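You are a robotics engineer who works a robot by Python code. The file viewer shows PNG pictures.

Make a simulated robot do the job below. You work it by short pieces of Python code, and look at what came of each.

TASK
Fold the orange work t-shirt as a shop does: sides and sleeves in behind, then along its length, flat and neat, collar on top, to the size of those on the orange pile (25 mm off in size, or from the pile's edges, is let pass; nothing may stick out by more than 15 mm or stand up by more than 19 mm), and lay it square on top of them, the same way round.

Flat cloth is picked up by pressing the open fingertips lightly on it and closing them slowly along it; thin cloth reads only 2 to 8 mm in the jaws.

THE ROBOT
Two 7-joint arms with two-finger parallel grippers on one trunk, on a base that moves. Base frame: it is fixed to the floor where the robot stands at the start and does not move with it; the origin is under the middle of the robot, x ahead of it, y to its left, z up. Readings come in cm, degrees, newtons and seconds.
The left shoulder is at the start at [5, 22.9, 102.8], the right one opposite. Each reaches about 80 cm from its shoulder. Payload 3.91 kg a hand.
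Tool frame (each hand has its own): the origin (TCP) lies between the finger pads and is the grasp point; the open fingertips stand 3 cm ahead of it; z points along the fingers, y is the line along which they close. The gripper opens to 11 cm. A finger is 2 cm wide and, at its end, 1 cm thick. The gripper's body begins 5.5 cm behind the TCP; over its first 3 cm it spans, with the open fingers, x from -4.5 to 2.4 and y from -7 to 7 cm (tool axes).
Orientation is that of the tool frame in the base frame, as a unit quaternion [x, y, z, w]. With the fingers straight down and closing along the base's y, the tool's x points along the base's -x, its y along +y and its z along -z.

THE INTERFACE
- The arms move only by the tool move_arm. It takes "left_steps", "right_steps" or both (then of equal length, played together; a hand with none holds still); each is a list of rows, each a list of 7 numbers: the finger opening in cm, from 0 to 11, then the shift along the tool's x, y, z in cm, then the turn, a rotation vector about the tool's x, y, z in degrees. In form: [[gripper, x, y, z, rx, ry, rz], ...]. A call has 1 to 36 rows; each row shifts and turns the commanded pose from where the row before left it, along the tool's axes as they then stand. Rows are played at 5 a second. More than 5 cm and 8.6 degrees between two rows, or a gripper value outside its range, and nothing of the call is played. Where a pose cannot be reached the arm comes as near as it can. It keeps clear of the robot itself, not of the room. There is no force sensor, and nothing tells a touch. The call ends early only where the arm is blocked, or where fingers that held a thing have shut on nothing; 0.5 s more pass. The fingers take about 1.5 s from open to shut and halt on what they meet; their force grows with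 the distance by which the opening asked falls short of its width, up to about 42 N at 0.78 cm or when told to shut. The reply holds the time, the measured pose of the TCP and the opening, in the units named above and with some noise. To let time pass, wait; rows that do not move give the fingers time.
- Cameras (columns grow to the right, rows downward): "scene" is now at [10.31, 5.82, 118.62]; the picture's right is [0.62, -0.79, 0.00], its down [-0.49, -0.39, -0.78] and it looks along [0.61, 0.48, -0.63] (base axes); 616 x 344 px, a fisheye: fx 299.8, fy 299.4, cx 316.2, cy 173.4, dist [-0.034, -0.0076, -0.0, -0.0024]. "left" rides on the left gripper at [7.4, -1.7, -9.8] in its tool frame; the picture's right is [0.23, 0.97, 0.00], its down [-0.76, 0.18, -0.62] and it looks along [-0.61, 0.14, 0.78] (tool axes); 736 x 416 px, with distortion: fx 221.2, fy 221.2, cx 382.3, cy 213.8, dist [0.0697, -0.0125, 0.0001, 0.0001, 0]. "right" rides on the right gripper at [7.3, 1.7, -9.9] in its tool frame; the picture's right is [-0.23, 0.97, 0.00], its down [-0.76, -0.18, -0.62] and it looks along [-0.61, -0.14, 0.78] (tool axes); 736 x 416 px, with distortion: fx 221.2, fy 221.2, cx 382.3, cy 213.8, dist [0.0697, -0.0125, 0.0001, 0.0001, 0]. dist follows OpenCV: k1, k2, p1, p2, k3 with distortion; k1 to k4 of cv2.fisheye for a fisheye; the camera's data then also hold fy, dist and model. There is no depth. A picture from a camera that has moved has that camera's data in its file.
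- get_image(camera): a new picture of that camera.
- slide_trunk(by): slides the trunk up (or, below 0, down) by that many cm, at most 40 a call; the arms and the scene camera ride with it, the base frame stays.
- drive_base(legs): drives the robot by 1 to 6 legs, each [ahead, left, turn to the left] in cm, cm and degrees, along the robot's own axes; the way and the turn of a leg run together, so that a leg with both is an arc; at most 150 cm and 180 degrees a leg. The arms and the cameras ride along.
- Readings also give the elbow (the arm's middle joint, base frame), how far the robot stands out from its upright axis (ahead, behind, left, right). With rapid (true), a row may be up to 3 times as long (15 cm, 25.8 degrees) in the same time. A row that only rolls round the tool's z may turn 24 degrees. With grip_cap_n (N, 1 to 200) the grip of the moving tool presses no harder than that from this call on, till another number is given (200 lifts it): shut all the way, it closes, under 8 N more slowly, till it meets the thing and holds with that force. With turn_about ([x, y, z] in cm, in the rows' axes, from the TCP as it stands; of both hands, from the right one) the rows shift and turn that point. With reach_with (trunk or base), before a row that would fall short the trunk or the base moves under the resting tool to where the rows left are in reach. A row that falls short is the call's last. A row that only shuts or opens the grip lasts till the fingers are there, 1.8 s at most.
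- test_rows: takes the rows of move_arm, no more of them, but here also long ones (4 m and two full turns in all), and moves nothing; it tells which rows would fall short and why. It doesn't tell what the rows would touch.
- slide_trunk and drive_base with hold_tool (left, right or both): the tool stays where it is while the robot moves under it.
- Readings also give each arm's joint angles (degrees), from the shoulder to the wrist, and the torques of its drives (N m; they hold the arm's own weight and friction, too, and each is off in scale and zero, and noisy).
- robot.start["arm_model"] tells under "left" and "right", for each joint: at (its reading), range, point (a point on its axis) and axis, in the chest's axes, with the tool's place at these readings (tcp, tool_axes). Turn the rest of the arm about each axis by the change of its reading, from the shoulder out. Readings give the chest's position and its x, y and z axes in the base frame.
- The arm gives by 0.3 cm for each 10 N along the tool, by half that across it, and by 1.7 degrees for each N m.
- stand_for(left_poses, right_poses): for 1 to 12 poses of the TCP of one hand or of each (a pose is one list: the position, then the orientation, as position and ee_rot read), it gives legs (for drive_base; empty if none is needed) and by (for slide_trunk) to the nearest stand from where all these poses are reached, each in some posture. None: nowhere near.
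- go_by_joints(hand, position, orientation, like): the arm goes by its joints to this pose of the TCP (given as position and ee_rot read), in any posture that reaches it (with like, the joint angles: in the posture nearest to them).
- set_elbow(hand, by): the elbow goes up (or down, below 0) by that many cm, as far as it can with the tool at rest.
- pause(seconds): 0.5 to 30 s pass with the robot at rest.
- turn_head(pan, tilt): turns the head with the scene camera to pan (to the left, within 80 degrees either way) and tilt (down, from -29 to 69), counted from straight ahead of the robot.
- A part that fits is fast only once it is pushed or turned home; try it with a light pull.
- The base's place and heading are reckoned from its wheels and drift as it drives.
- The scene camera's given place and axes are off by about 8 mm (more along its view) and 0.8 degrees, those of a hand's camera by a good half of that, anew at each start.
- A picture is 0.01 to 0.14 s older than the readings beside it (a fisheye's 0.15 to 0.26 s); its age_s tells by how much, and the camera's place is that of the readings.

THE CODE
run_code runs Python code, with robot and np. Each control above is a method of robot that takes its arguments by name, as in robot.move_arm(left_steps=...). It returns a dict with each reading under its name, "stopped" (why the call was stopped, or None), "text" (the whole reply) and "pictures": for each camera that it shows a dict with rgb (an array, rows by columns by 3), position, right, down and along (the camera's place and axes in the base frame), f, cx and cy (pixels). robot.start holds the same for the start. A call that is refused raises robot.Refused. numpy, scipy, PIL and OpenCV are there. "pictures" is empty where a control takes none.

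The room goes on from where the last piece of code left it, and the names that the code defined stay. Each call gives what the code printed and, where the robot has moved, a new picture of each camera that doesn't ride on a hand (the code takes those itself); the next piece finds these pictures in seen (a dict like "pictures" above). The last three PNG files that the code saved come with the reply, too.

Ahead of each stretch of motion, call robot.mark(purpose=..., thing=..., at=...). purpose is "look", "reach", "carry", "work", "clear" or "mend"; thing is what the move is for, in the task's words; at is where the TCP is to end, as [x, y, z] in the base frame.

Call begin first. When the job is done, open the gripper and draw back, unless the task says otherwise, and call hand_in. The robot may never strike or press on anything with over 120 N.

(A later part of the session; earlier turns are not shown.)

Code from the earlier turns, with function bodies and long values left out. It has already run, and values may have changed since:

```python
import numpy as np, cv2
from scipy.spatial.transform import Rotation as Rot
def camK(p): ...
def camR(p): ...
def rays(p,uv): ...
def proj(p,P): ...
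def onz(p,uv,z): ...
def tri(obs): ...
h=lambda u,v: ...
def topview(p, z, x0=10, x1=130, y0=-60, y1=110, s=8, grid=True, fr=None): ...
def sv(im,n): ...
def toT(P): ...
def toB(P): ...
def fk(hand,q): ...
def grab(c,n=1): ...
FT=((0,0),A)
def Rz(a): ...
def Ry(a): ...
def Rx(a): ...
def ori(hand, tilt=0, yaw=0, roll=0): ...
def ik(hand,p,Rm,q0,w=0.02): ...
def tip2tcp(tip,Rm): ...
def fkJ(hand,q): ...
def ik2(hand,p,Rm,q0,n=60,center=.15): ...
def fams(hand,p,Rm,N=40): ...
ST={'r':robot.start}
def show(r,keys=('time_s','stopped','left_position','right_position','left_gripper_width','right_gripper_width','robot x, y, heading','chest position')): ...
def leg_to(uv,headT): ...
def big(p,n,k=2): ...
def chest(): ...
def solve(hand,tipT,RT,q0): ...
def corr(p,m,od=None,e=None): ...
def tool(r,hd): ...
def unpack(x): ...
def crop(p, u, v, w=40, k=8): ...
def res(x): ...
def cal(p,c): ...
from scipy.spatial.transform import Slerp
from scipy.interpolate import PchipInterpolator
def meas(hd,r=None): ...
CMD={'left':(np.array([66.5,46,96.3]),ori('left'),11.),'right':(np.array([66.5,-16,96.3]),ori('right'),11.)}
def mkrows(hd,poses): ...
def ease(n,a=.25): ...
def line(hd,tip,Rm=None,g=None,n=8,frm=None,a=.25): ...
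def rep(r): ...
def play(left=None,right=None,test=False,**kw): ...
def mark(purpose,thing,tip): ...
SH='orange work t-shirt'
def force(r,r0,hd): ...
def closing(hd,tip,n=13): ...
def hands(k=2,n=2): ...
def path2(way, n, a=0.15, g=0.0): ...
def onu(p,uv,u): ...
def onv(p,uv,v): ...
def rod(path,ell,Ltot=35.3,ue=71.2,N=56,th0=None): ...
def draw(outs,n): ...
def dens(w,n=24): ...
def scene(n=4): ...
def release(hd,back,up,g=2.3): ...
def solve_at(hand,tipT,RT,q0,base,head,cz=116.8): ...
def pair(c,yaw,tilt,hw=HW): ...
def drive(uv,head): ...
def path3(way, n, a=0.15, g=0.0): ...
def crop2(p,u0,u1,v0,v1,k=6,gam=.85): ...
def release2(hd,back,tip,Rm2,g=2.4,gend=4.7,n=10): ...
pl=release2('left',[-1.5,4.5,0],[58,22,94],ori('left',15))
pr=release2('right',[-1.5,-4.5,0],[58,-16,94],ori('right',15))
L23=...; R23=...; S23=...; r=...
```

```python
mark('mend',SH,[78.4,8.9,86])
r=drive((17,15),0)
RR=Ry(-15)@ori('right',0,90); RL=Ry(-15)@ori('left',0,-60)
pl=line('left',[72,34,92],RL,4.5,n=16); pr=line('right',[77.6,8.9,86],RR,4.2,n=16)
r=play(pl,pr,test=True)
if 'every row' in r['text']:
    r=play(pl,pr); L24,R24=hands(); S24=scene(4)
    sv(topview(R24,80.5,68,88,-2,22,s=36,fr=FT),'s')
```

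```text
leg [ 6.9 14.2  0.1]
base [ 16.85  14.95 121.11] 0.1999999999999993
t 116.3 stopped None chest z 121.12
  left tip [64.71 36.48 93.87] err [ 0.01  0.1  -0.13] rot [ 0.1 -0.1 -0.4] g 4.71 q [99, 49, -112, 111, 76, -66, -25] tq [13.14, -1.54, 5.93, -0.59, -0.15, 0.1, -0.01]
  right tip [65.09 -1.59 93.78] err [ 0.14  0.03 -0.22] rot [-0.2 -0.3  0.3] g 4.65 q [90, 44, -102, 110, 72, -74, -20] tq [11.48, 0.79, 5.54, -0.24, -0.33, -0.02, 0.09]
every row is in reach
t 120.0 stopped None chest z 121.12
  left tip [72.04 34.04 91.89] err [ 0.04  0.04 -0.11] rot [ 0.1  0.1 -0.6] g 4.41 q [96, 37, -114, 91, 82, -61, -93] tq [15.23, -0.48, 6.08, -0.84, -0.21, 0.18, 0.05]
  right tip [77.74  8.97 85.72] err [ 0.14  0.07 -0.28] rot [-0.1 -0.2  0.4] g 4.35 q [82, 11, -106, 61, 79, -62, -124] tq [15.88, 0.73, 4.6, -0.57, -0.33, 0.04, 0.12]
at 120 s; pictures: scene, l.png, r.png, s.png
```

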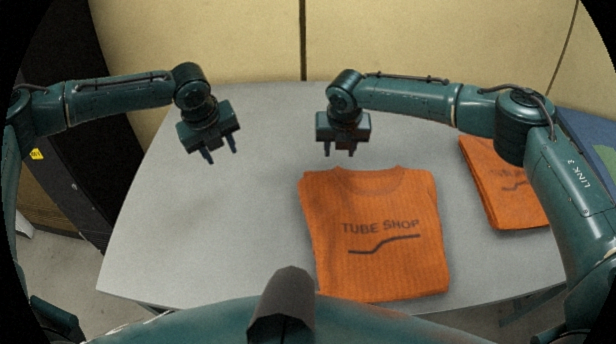

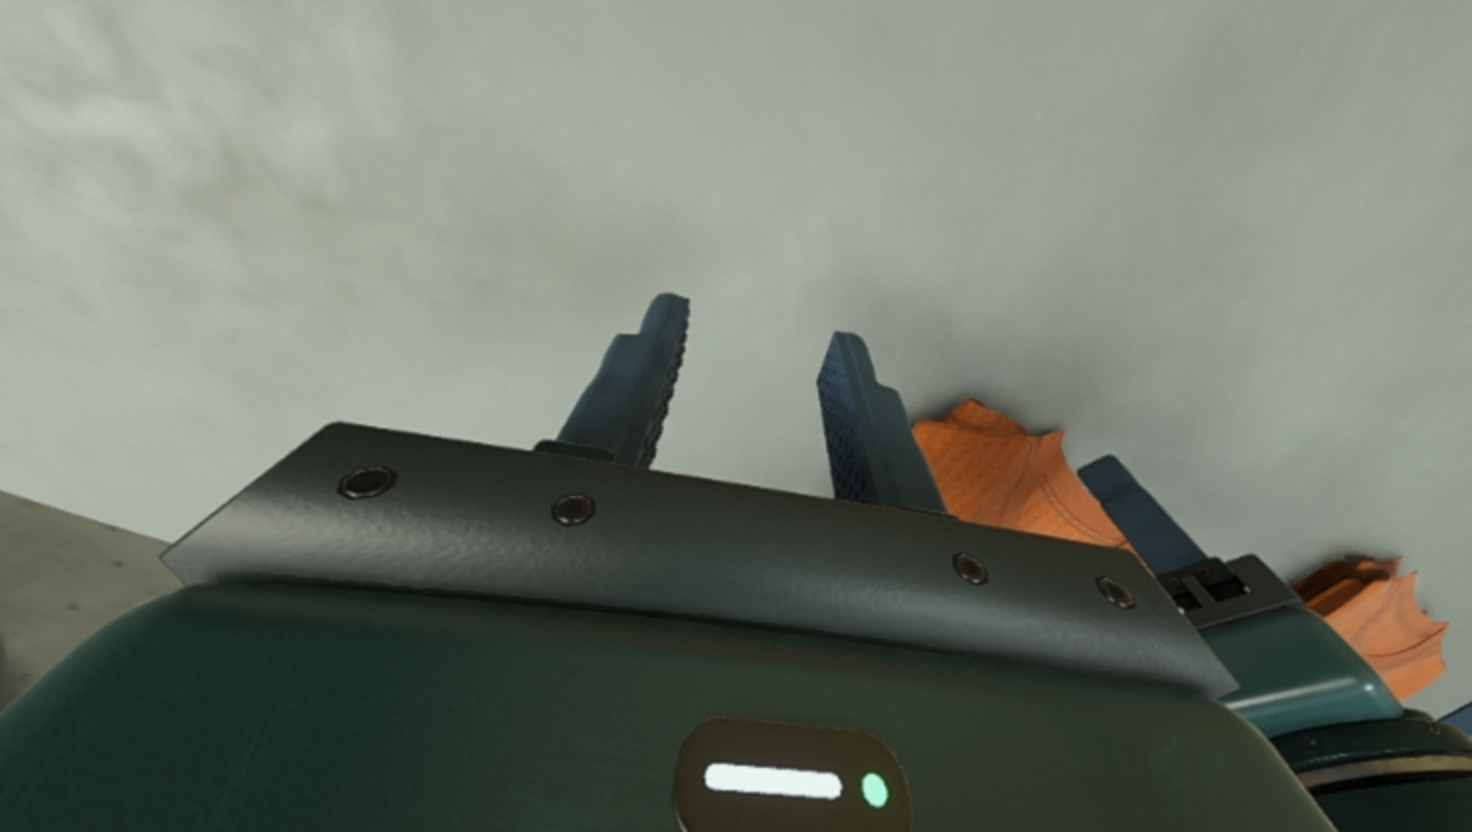

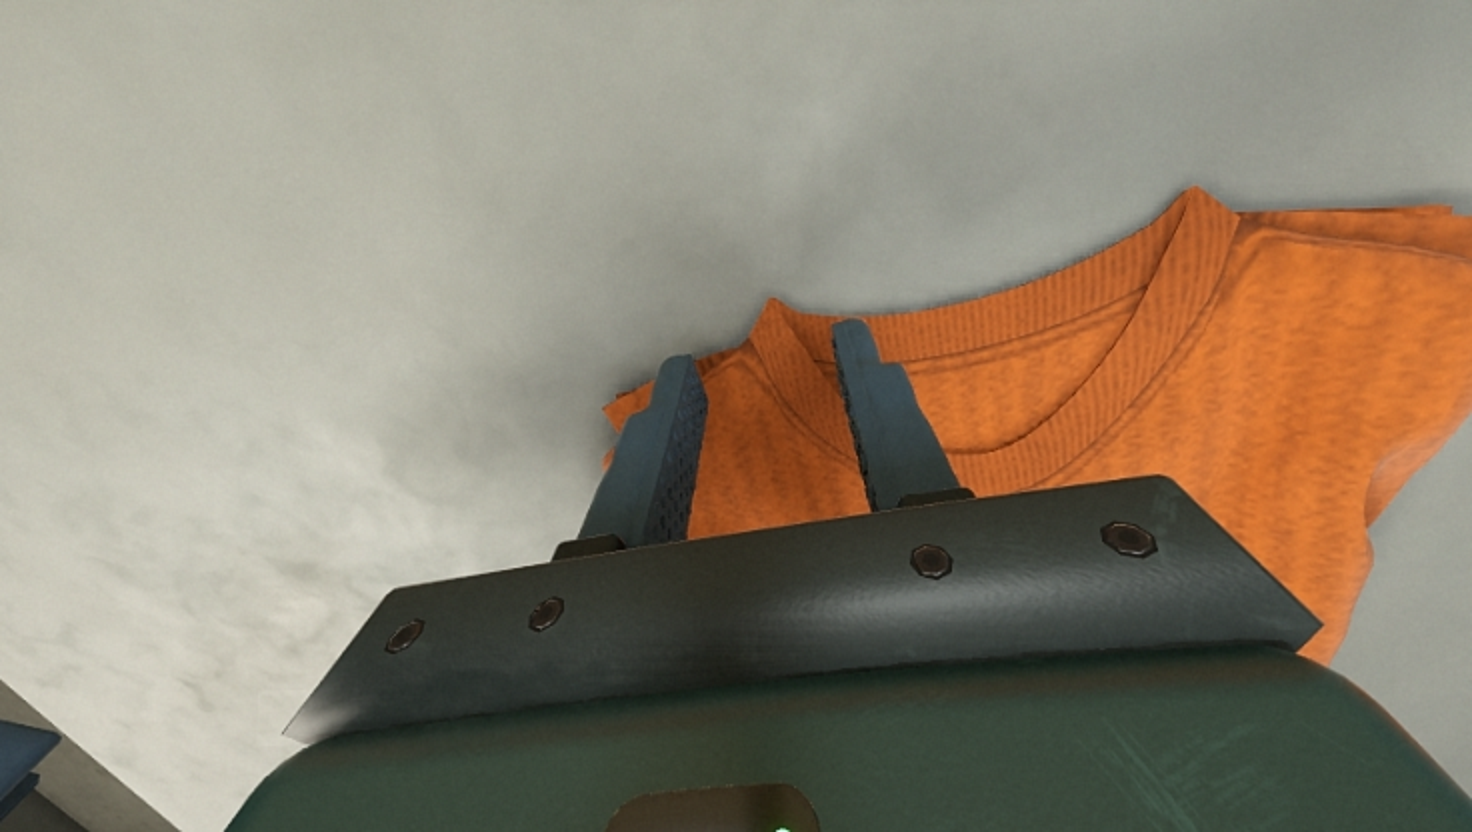

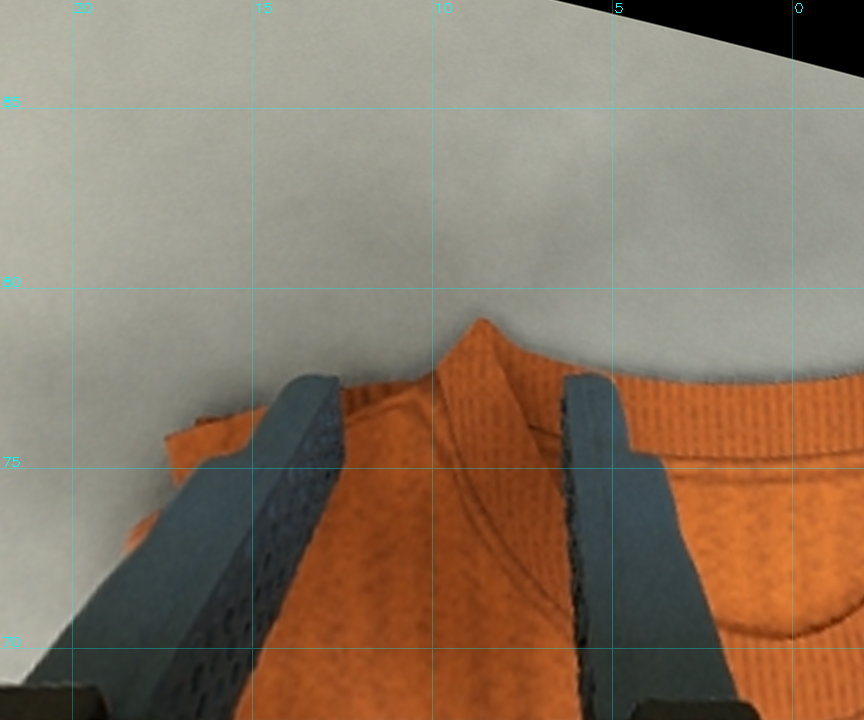

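```python
r0=ST['r']; RR=Ry(-11)@ori('right',0,90)
pr=line('right',[78.75,8.45,80.25],RR,3.6,n=7,a=.35)
r=play(None,pr,test=True)
if 'every row' in r['text']:
    r=play(None,pr); print(force(r,r0,'right')); R25=cal(grab('right',3),'right'); sv(crop2(R25,600,960,220,480,6),'r')
```

```text
every row is in reach
t 121.7 stopped None chest z 121.1
  left tip [71.98 34.08 91.9 ] err [-0.02  0.08 -0.1 ] rot [ 0.2  0.  -0.5] g 4.41 q [96, 37, -114, 91, 82, -61, -93] tq [15.21, -1.07, 5.98, -1.49, -0.11, 0.2, 0.0]
  right tip [78.9   8.52 80.18] err [ 0.15  0.07 -0.07] rot [-0.1 -0.3  0.4] g 3.76 q [75, 4, -105, 42, 83, -60, -137] tq [14.33, -0.15, 2.99, -0.75, -0.28, 0.08, 0.08]
[ 1.68  1.16 -4.48]
at 122 s; pictures: scene, r.png
```

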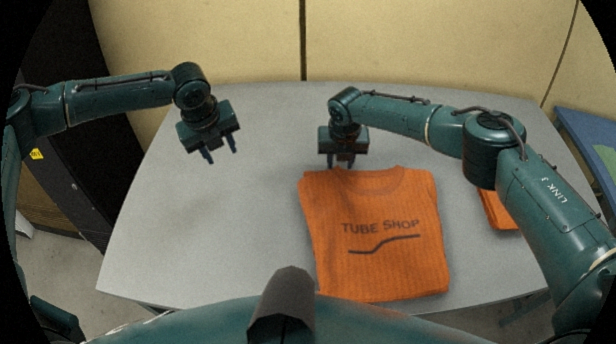

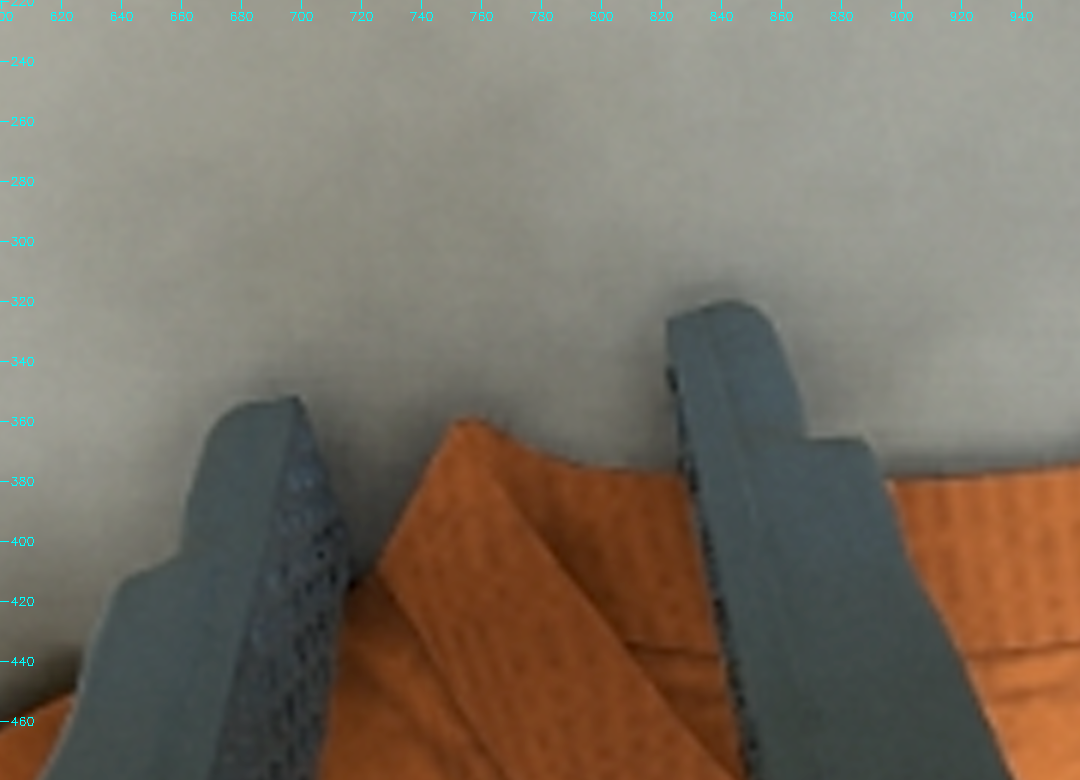

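```python
r=play(None,closing('right',[78.6,8.45,80.25],n=8)); R26=cal(grab('right',3),'right'); sv(crop2(R26,600,960,220,480,6),'r')
```

```text
t 129.8 stopped None chest z 121.1
  left tip [71.98 34.06 91.89] err [-0.02  0.06 -0.11] rot [ 0.1  0.  -0.6] g 4.41 q [96, 37, -114, 91, 82, -61, -93] tq [15.52, -0.75, 5.92, -1.22, -0.11, 0.18, 0.04]
  right tip [78.74  8.42 80.16] err [ 0.14 -0.03 -0.09] rot [-0.2 -0.5  0.5] g 0.29 q [75, 5, -105, 43, 83, -60, -136] tq [14.29, -0.35, 2.92, -0.41, -0.11, 0.02, 0.08]
at 130 s; pictures: scene, r.png
```

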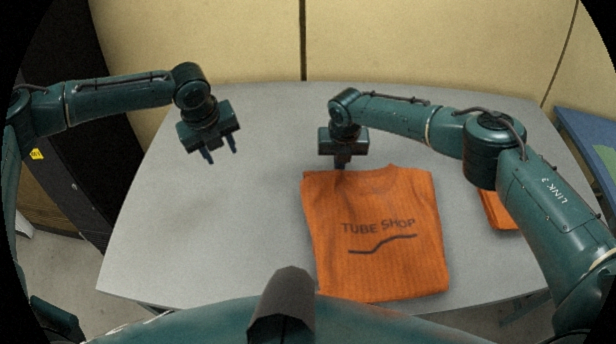

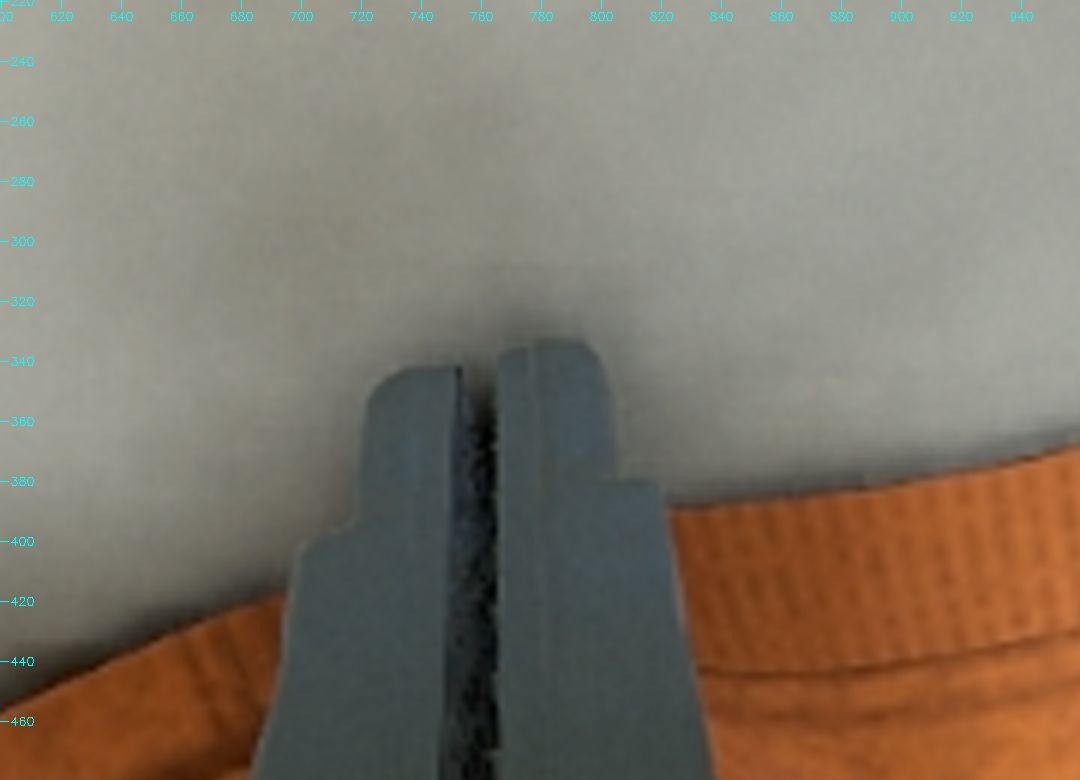

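```python
pr=line('right',[74.5,6.5,92],Ry(-14)@ori('right',0,95),0.,n=8,a=.3)
mark('mend',SH,pr[-1][0]); r=play(None,pr); L27,R27=hands(); S27=scene(); big(S27,'s')
```

```text
t 131.8 stopped None chest z 121.1
  left tip [71.99 34.06 91.88] err [-0.01  0.06 -0.12] rot [ 0.2  0.  -0.5] g 4.41 q [96, 37, -114, 91, 82, -61, -93] tq [15.45, -1.03, 6.14, -1.19, -0.15, 0.14, 0.02]
  right tip [74.59  6.53 91.85] err [ 0.09  0.03 -0.15] rot [-0.3 -0.2  0.2] g 0.29 q [90, 20, -105, 78, 80, -68, -124] tq [14.92, 0.35, 5.52, -0.97, -0.31, 0.08, 0.02]
at 132 s; pictures: scene, l.png, r.png, s.png
```

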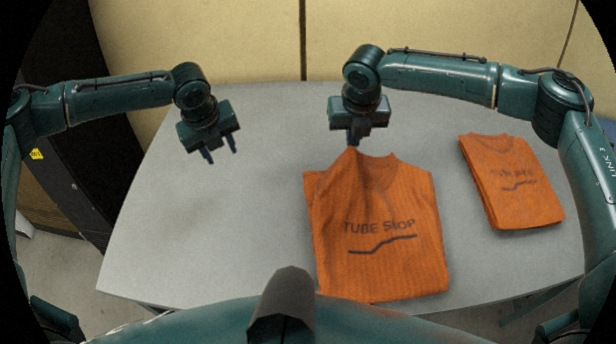

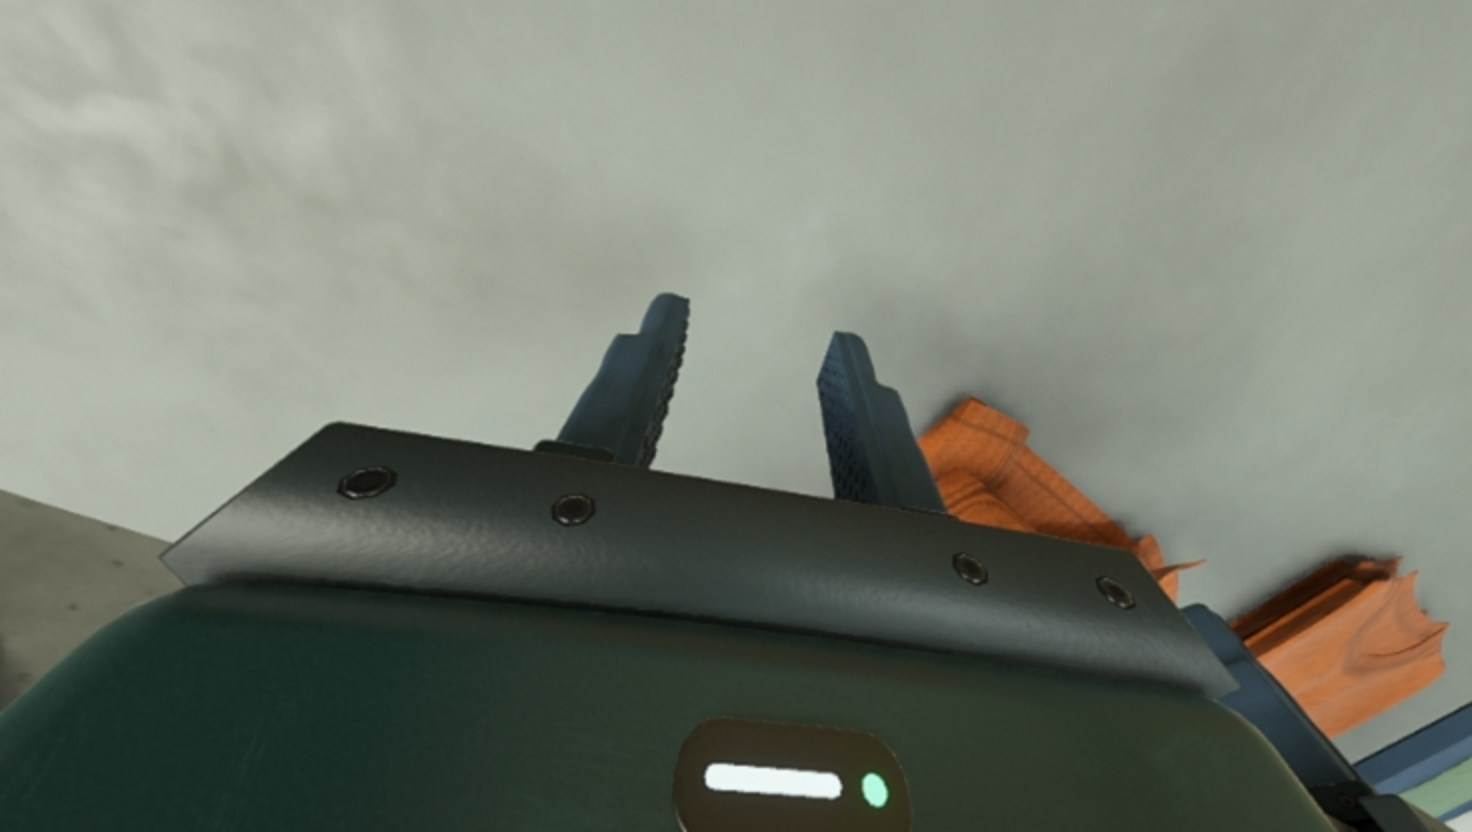

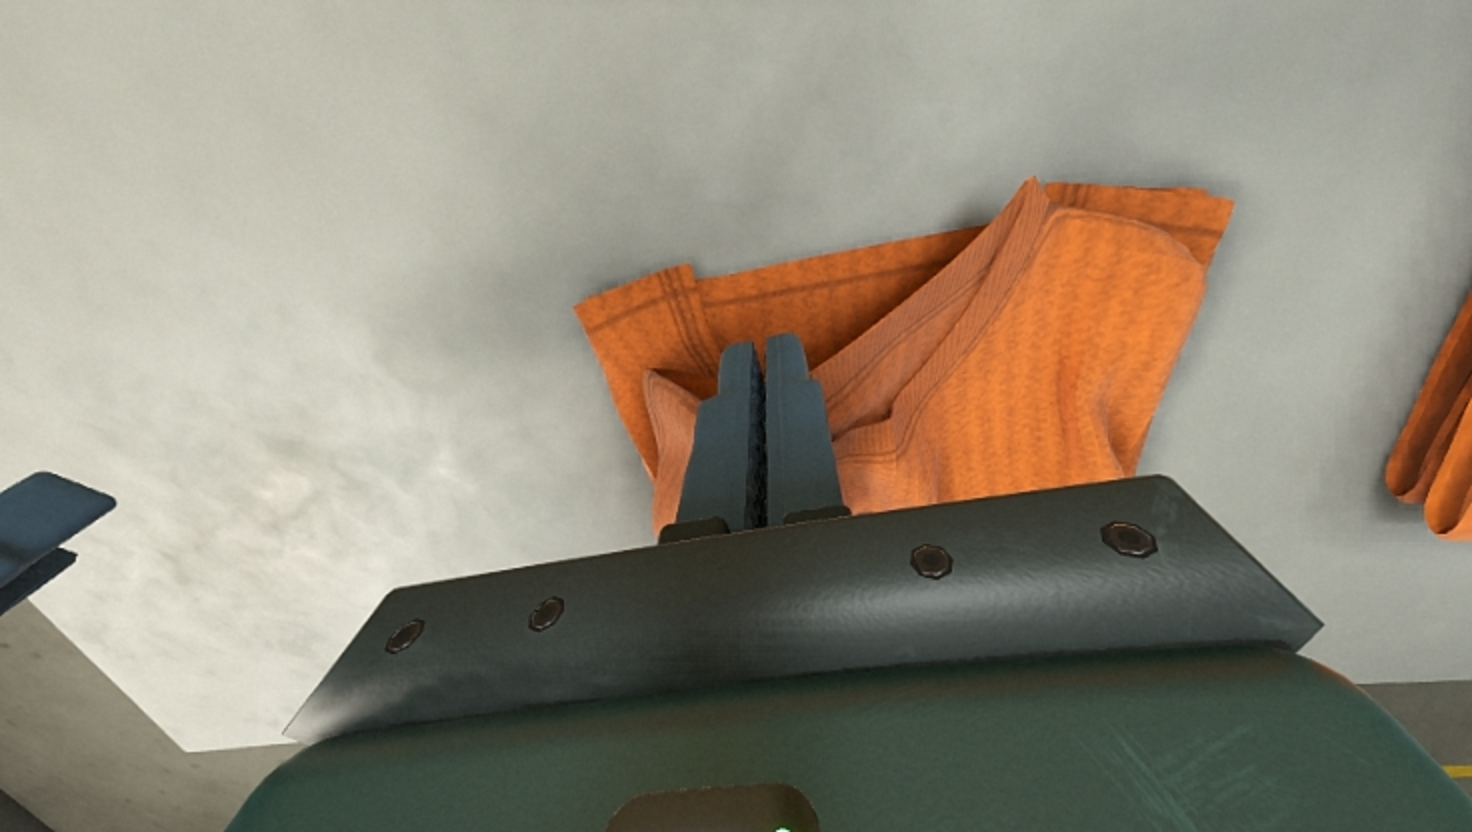

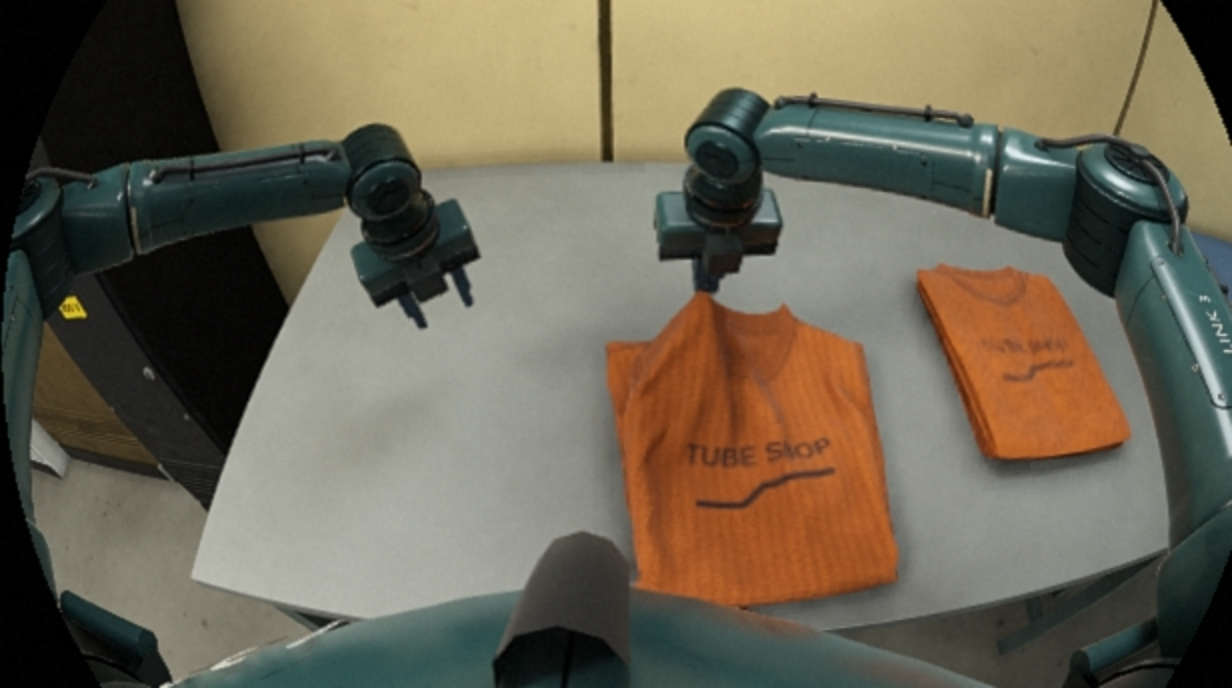

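```python
RL=Ry(-14)@ori('left',0,-90)
pr=line('right',[64,-7,99],Ry(-14)@ori('right',0,62),0.,n=12,a=.25)
pl=line('left',[74.6,15.2,86],RL,4.6,n=12,a=.3)
r=play(pl,pr,test=True)
if 'every row' in r['text']:
    mark('mend',SH,[75,15,80.5]); r=play(pl,pr); L28,R28=hands(); S28=scene(); sv(topview(L28,80.7,66,86,2,26,s=36,fr=FT),'s')
```

```text
every row is in reach
t 134.7 stopped None chest z 121.14
  left tip [74.47 15.18 85.78] err [-0.13 -0.02 -0.22] rot [-0.   0.2 -0.2] g 4.41 q [86, 3, -112, 61, 84, -61, -117] tq [17.32, -0.35, 5.05, -1.04, -0.2, 0.22, 0.02]
  right tip [64.14 -6.95 98.86] err [ 0.14  0.05 -0.14] rot [-0.3 -0.1  0.3] g 0.29 q [101, 53, -105, 114, 81, -75, -90] tq [11.0, -1.02, 5.89, -1.06, -0.25, -0.1, 0.04]
at 135 s; pictures: scene, l.png, r.png, s.png
```

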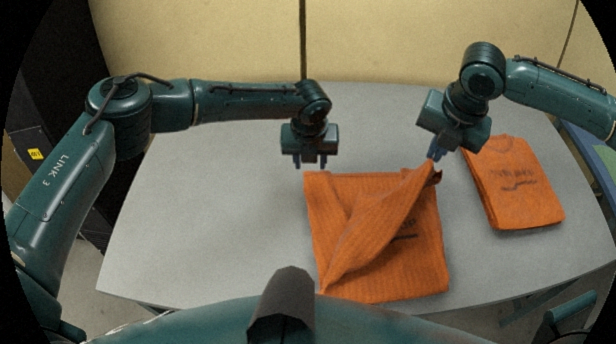

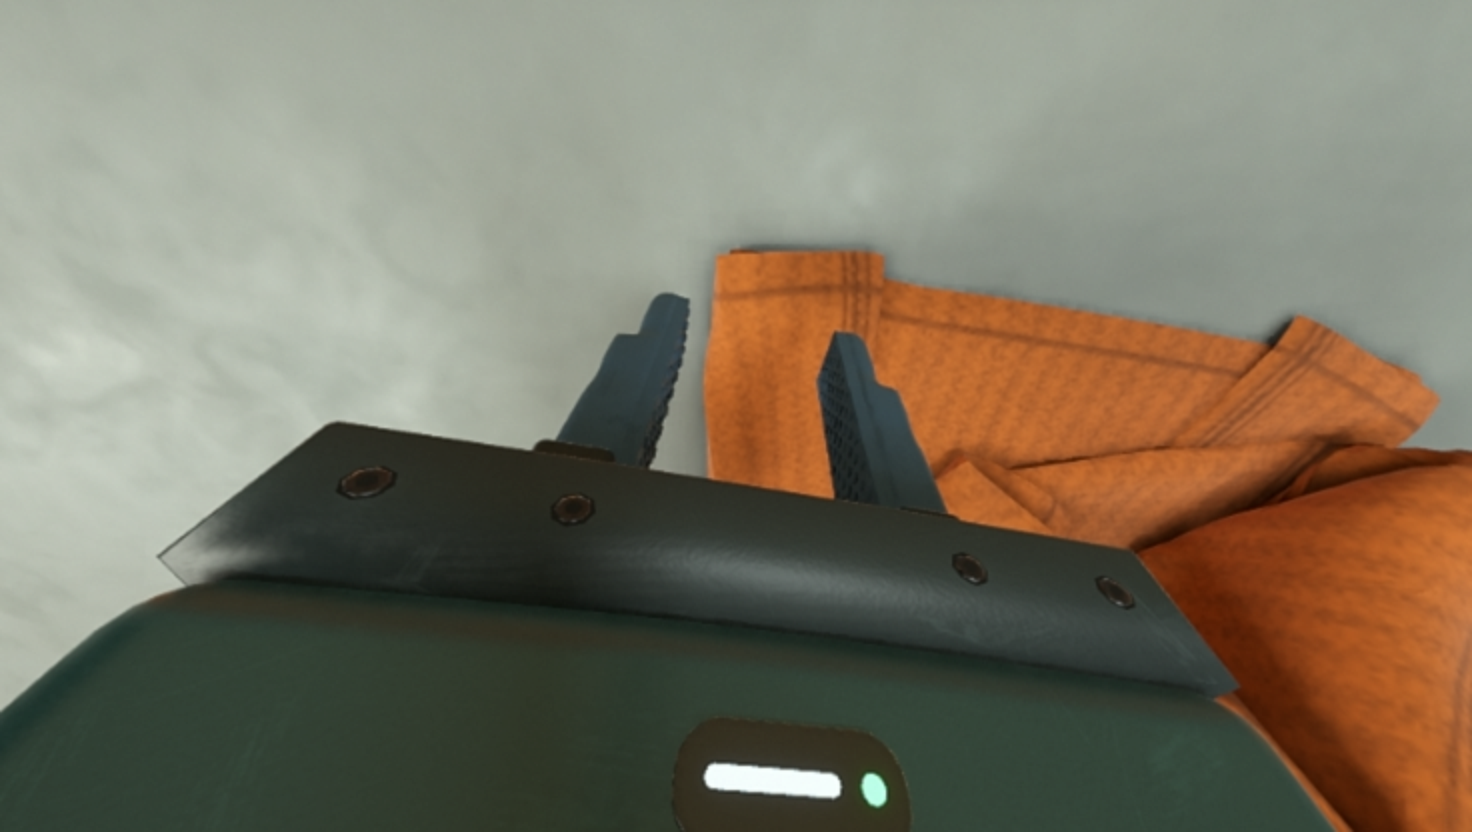

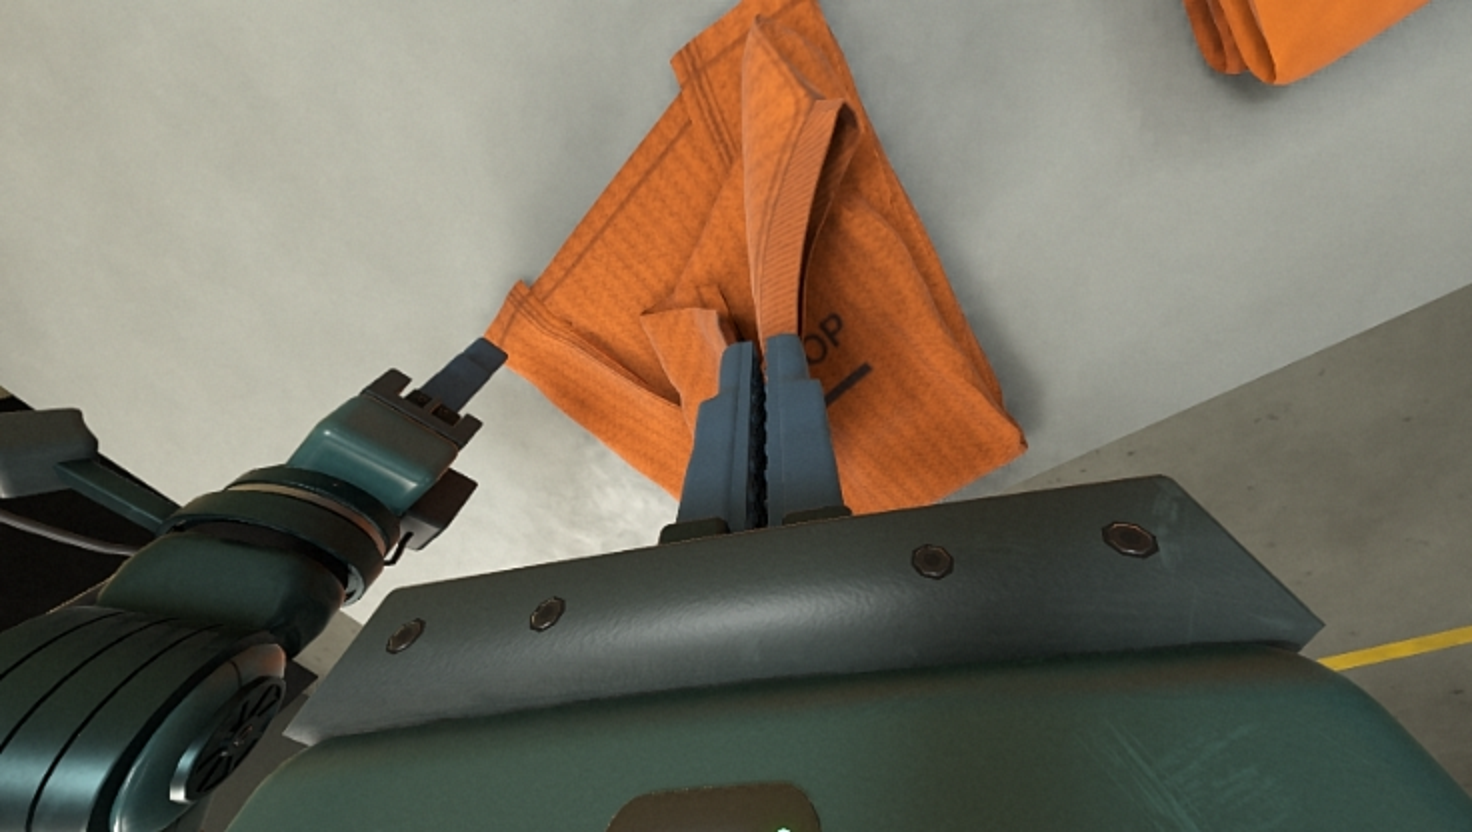

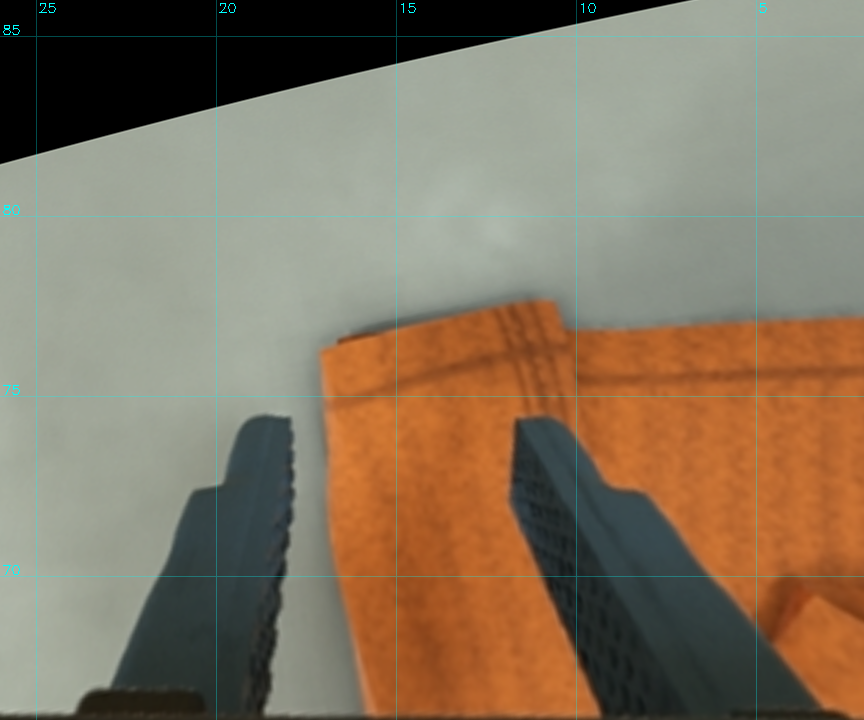

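```python
r0=ST['r']
r=play(line('left',[75.3,15.5,80.85],RL,3.9,n=6,a=.35),None); print(force(r,r0,'left'))
F=force(r,r0,'left')[2]; z=80.85 if F<-4 else 80.6
r=play(closing('left',[75.3,15.5,z],n=7),None); print(force(r,r0,'left'))
L29=cal(grab('left',3),'left'); sv(crop2(L29,600,960,200,460,6),'l')
```

```text
t 136.6 stopped None chest z 121.13
  left tip [75.2  15.51 80.86] err [-0.1   0.01  0.01] rot [-0.2  0.1 -0.7] g 4.1 q [79, 0, -112, 53, 82, -58, -121] tq [14.9, -1.27, 3.8, -1.33, -0.15, 0.24, -0.06]
  right tip [64.11 -6.94 98.88] err [ 0.11  0.06 -0.12] rot [-0.4 -0.1  0.4] g 0.29 q [101, 53, -105, 114, 81, -75, -90] tq [10.31, -0.35, 5.71, -0.81, -0.37, 0.03, 0.08]
[ 2.6  -2.22 -6.7 ]
t 144.5 stopped None chest z 121.12
  left tip [75.23 15.48 80.88] err [-0.07 -0.02  0.03] rot [-0.  -0.5 -0.2] g 0.57 q [79, 0, -113, 53, 81, -57, -120] tq [14.83, -0.77, 3.19, -1.11, 0.0, -0.18, -0.03]
  right tip [64.13 -6.95 98.85] err [ 0.13  0.05 -0.15] rot [-0.5 -0.1  0.4] g 0.29 q [101, 53, -105, 114, 81, -75, -90] tq [10.8, -0.43, 5.72, -0.85, -0.33, -0.04, 0.11]
[ 0.28 -0.26 -5.41]
at 145 s; pictures: scene, l.png
```

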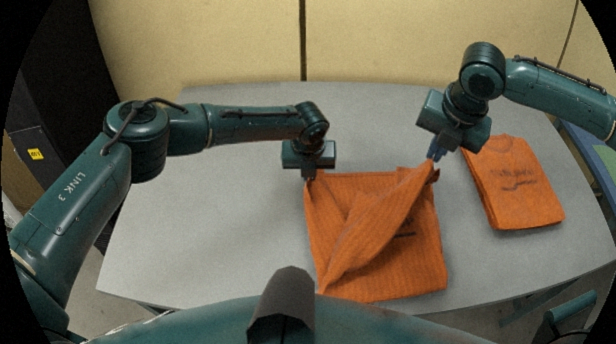

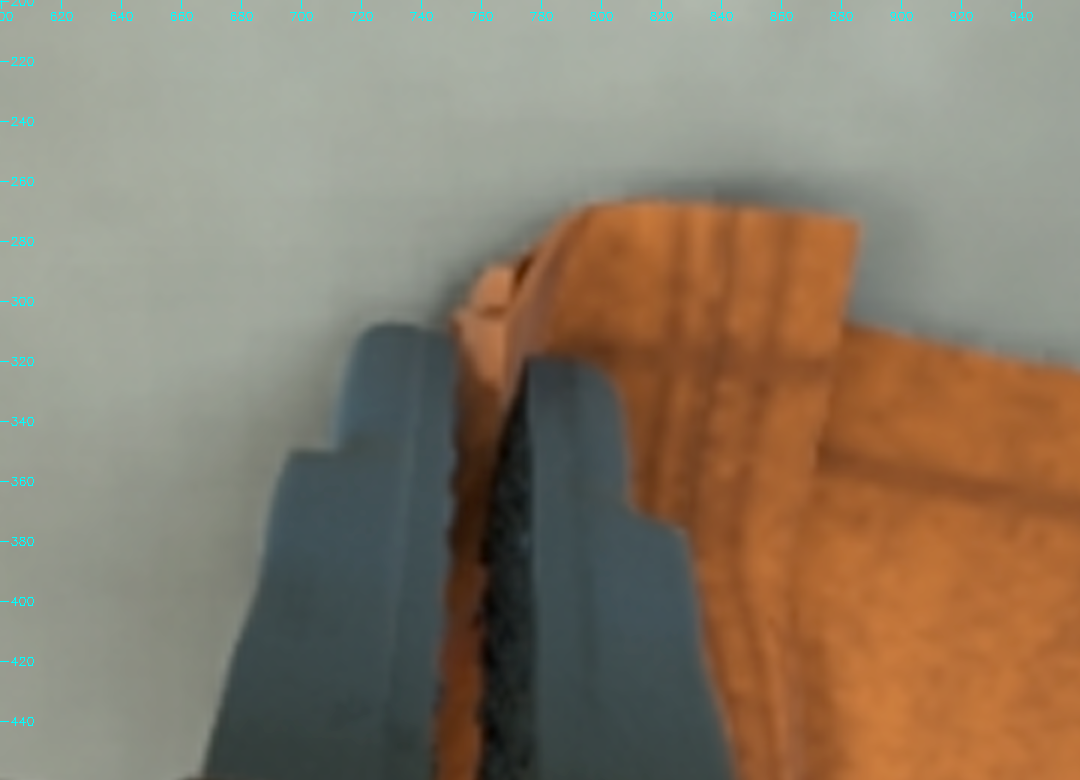

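```python
def curve(hd,pts,Rs,n,a=.15,ts=None,g=0.):
    t0,R0,_=CMD[hd]; P=np.array([t0]+[np.array(p,float) for p in pts]); Rs=[R0]+Rs
    ts=np.linspace(0,1,len(P)) if ts is None else np.array(ts); s=np.minimum(ease(n,a),1)
    Q=PchipInterpolator(ts,P)(s); sl=Slerp(ts,Rot.from_matrix(Rs))(s).as_matrix()
    return [(q,m,g) for q,m in zip(Q,sl)]
ts=[0,.25,.5,.75,1]
pl=curve('left',[[73,28,92],[68,43,104],[62,48.3,118],[58,48.5,131]],[Ry(-14)@ori('left',0,-55),Ry(-20)@ori('left',0,-15),ori('left',35),ori('left',45)],32,ts=ts)
pr=curve('right',[[64.5,-11,101],[64,-16,107],[61,-18.3,118],[58,-18.5,131]],[Ry(-14)@ori('right',0,42),Ry(-20)@ori('right',0,14),ori('right',35),ori('right',45)],32,ts=ts)
print(max(np.linalg.norm(a[0]-b[0]) for a,b in zip(pl,pr)))
r=play(pl,pr,test=True)
if 'every row' in r['text']:
    mark('mend',SH,pl[-1][0]); r=play(pl,pr); L30,R30=hands(); S30=scene(); big(S30,'s')
```

```text
67.0
every row is in reach
t 151.2 stopped None chest z 121.16
  left tip [ 58.09  48.54 130.85] err [ 0.09  0.04 -0.15] rot [ 0.1  0.1 -0.4] g 0.36 q [140, 76, -89, 119, 94, -94, -48] tq [7.17, -7.16, 4.75, -3.69, -0.62, 0.52, -0.01]
  right tip [ 58.09 -18.24 130.81] err [ 0.09  0.26 -0.19] rot [-0.2 -0.2  0.5] g 0.27 q [131, 76, -79, 120, 93, -97, -47] tq [5.79, -4.89, 3.75, -3.2, -0.72, 0.33, 0.09]
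at 152 s; pictures: scene, l.png, r.png, s.png
```

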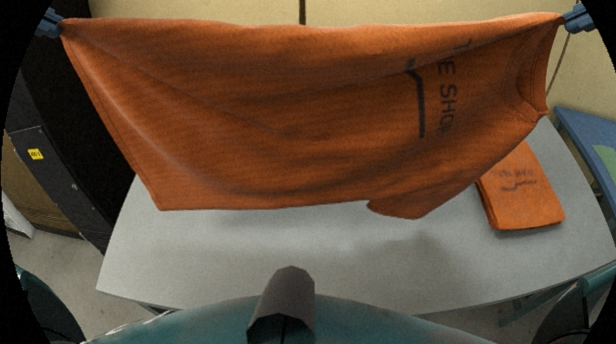

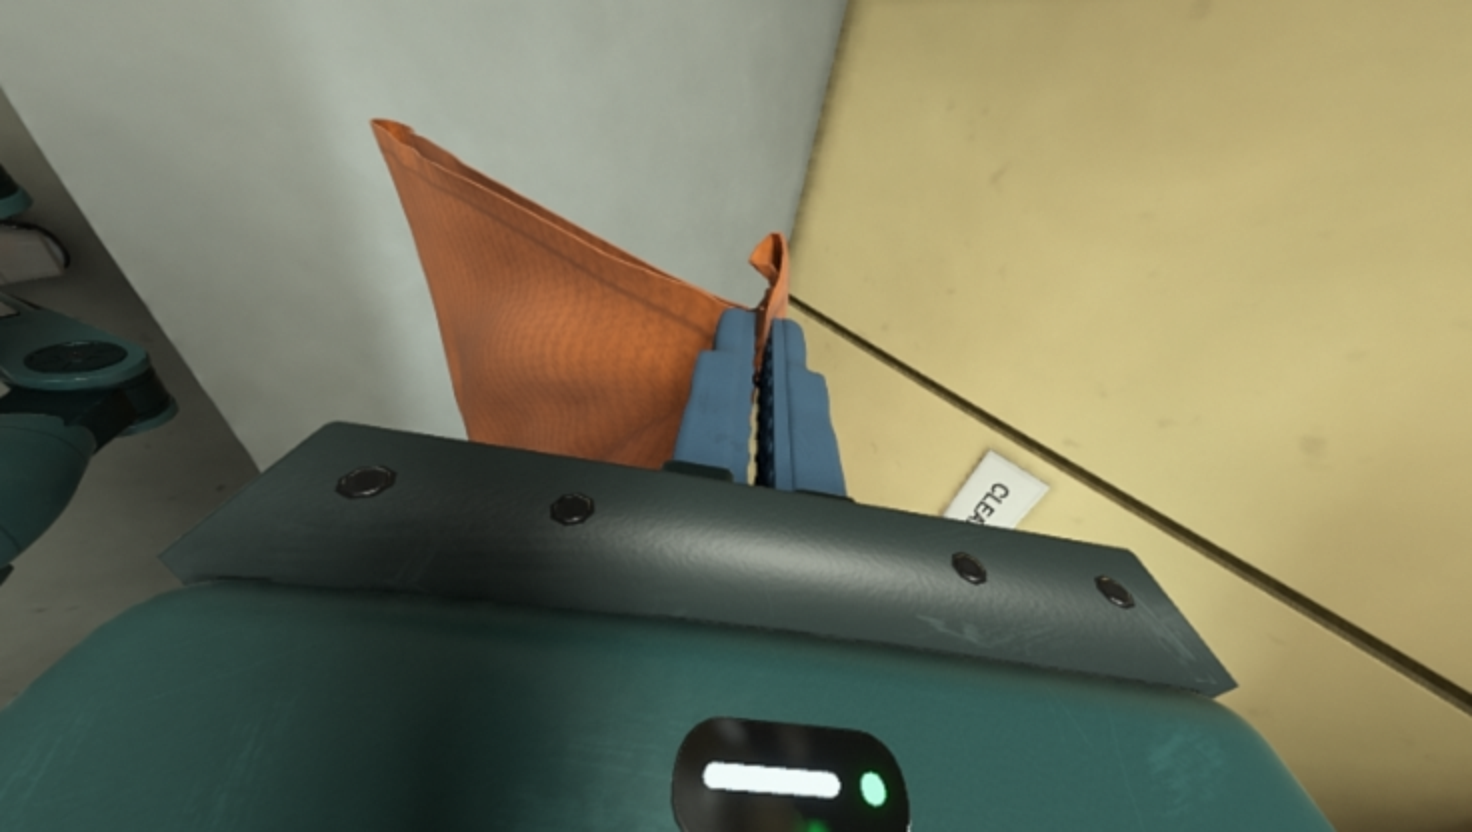

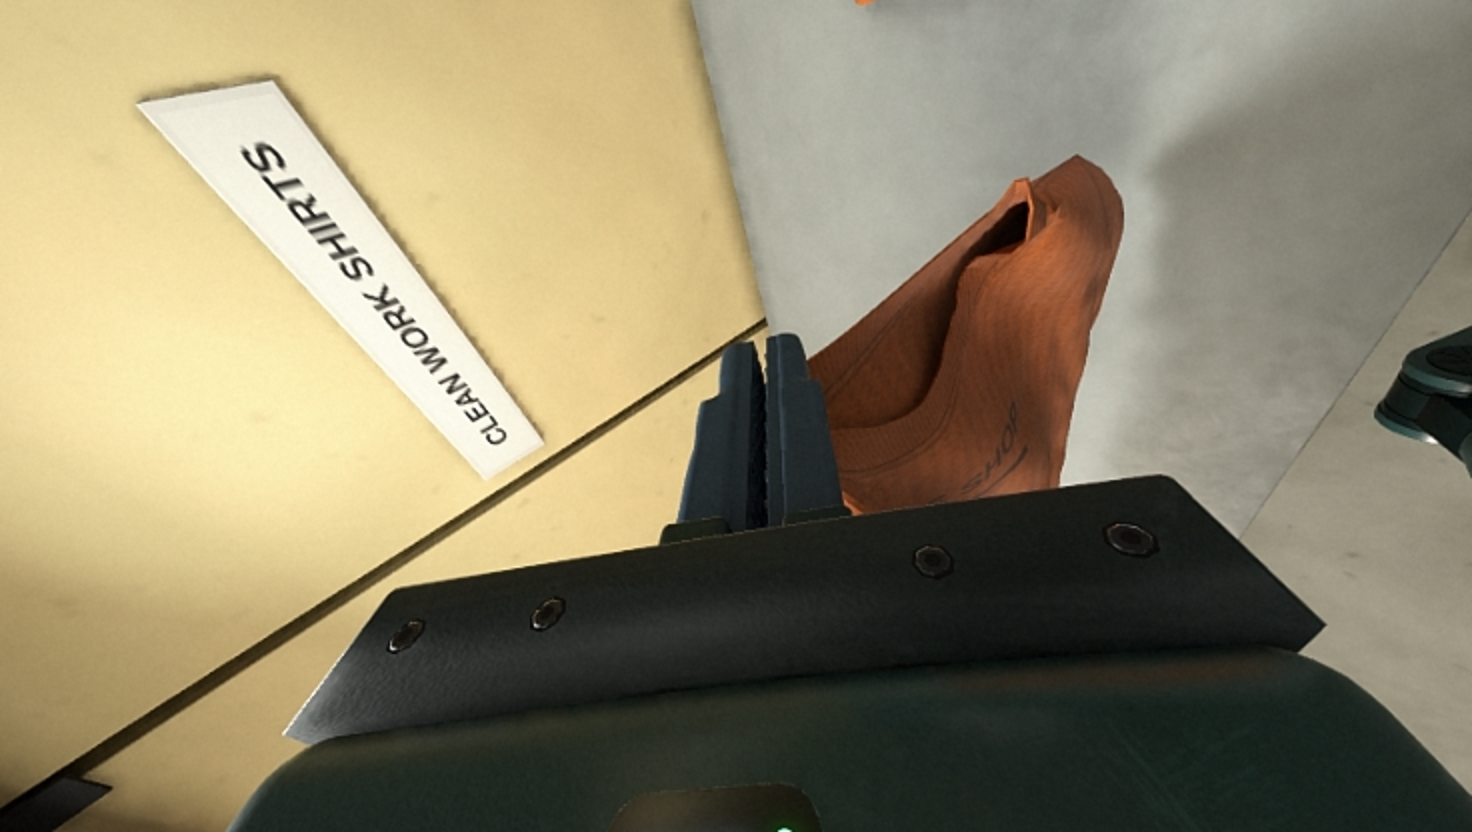

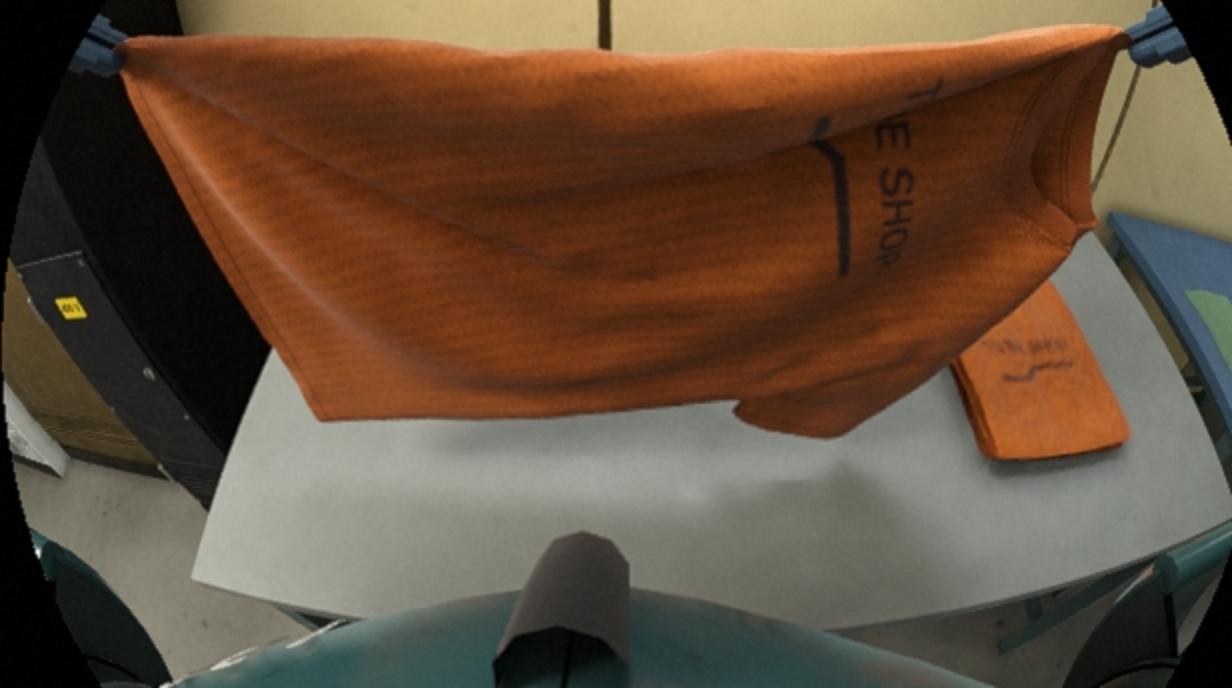

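```python
for n,o in [('hem',[(S30,h(322,421)),(L30,h(372,122))]),('sleeve tip',[(S30,h(836,437)),(R30,h(1078,155))]),('collar',[(S30,h(1095,226)),(R30,h(1022,179))]),('logo end',[(S30,h(845,275)),(R30,h(1024,449))])]:
    X_,e_=tri(o); print(n,toT(X_),e_)
print(onu(S30,[h(735,411),h(740,401),h(550,415),h(836,437)],59))
```

```text
hem [57.96 44.91 90.39] [0.08, 0.08]
sleeve tip [ 66.08 -10.32  76.26] [0.4, 0.4]
collar [ 56.4  -19.4  116.54] [0.11, 0.11]
logo end [ 56.     0.4  110.75] [0.1, 0.1]
[[59.    4.9  91.57]
 [59.    4.65 93.08]
 [59.   21.5  90.97]
 [59.   -6.11 86.72]]
at 152 s; pictures: none, as the robot has not moved
```

```python
def path4(way,n,a=.15,g=0.):
    # way rows: uL,uR,vL,vR,z,tilt
    way=np.array(way,float); d=np.r_[0,np.cumsum(np.linalg.norm(np.diff(np.c_[way[:,1],way[:,4],way[:,5]*.15],axis=0),axis=1))]
    W=PchipInterpolator(d/d[-1],way)(np.minimum(ease(n,a),1)); pl=[];pr=[]
    for w in W:
        yw=-np.degrees(np.arctan2(w[0]-w[1],w[2]-w[3]))
        pl.append((np.array([w[0],w[2],w[4]]),ori('left',w[5],yw),g)); pr.append((np.array([w[1],w[3],w[4]]),ori('right',w[5],yw),g))
    return pl,pr
w1=[[58,58,48.5,-18.5,131,45],[54,52.5,49.3,-18.5,131.5,50],[50.5,47,50.2,-17.8,131,55]]
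pl1,pr1=path4(w1,8,a=.35)
w2=[w1[-1],[56,51.5,50,-17.9,127.3,52],[63,57.5,49.7,-18.1,122.5,48],[71,65,49.5,-18.3,116,45],[84,78,49,-18.8,103.5,48],[94,88,48.6,-19.2,93,55],[96,90,48.5,-19.3,86.5,55]]
pl2,pr2=path4(w2,26,a=.12)
r=play(pl1+pl2,pr1+pr2,test=True)
```

```text
left hand would fall short: row 33 (row 33: the arm is stretched; short by 0.9 cm and 0.0 degrees; the last pose is in reach with the trunk moved by -5.0 cm; with reach_with the robot looks for a place from which the rows are in reach)
at 152 s; pictures: scene
```

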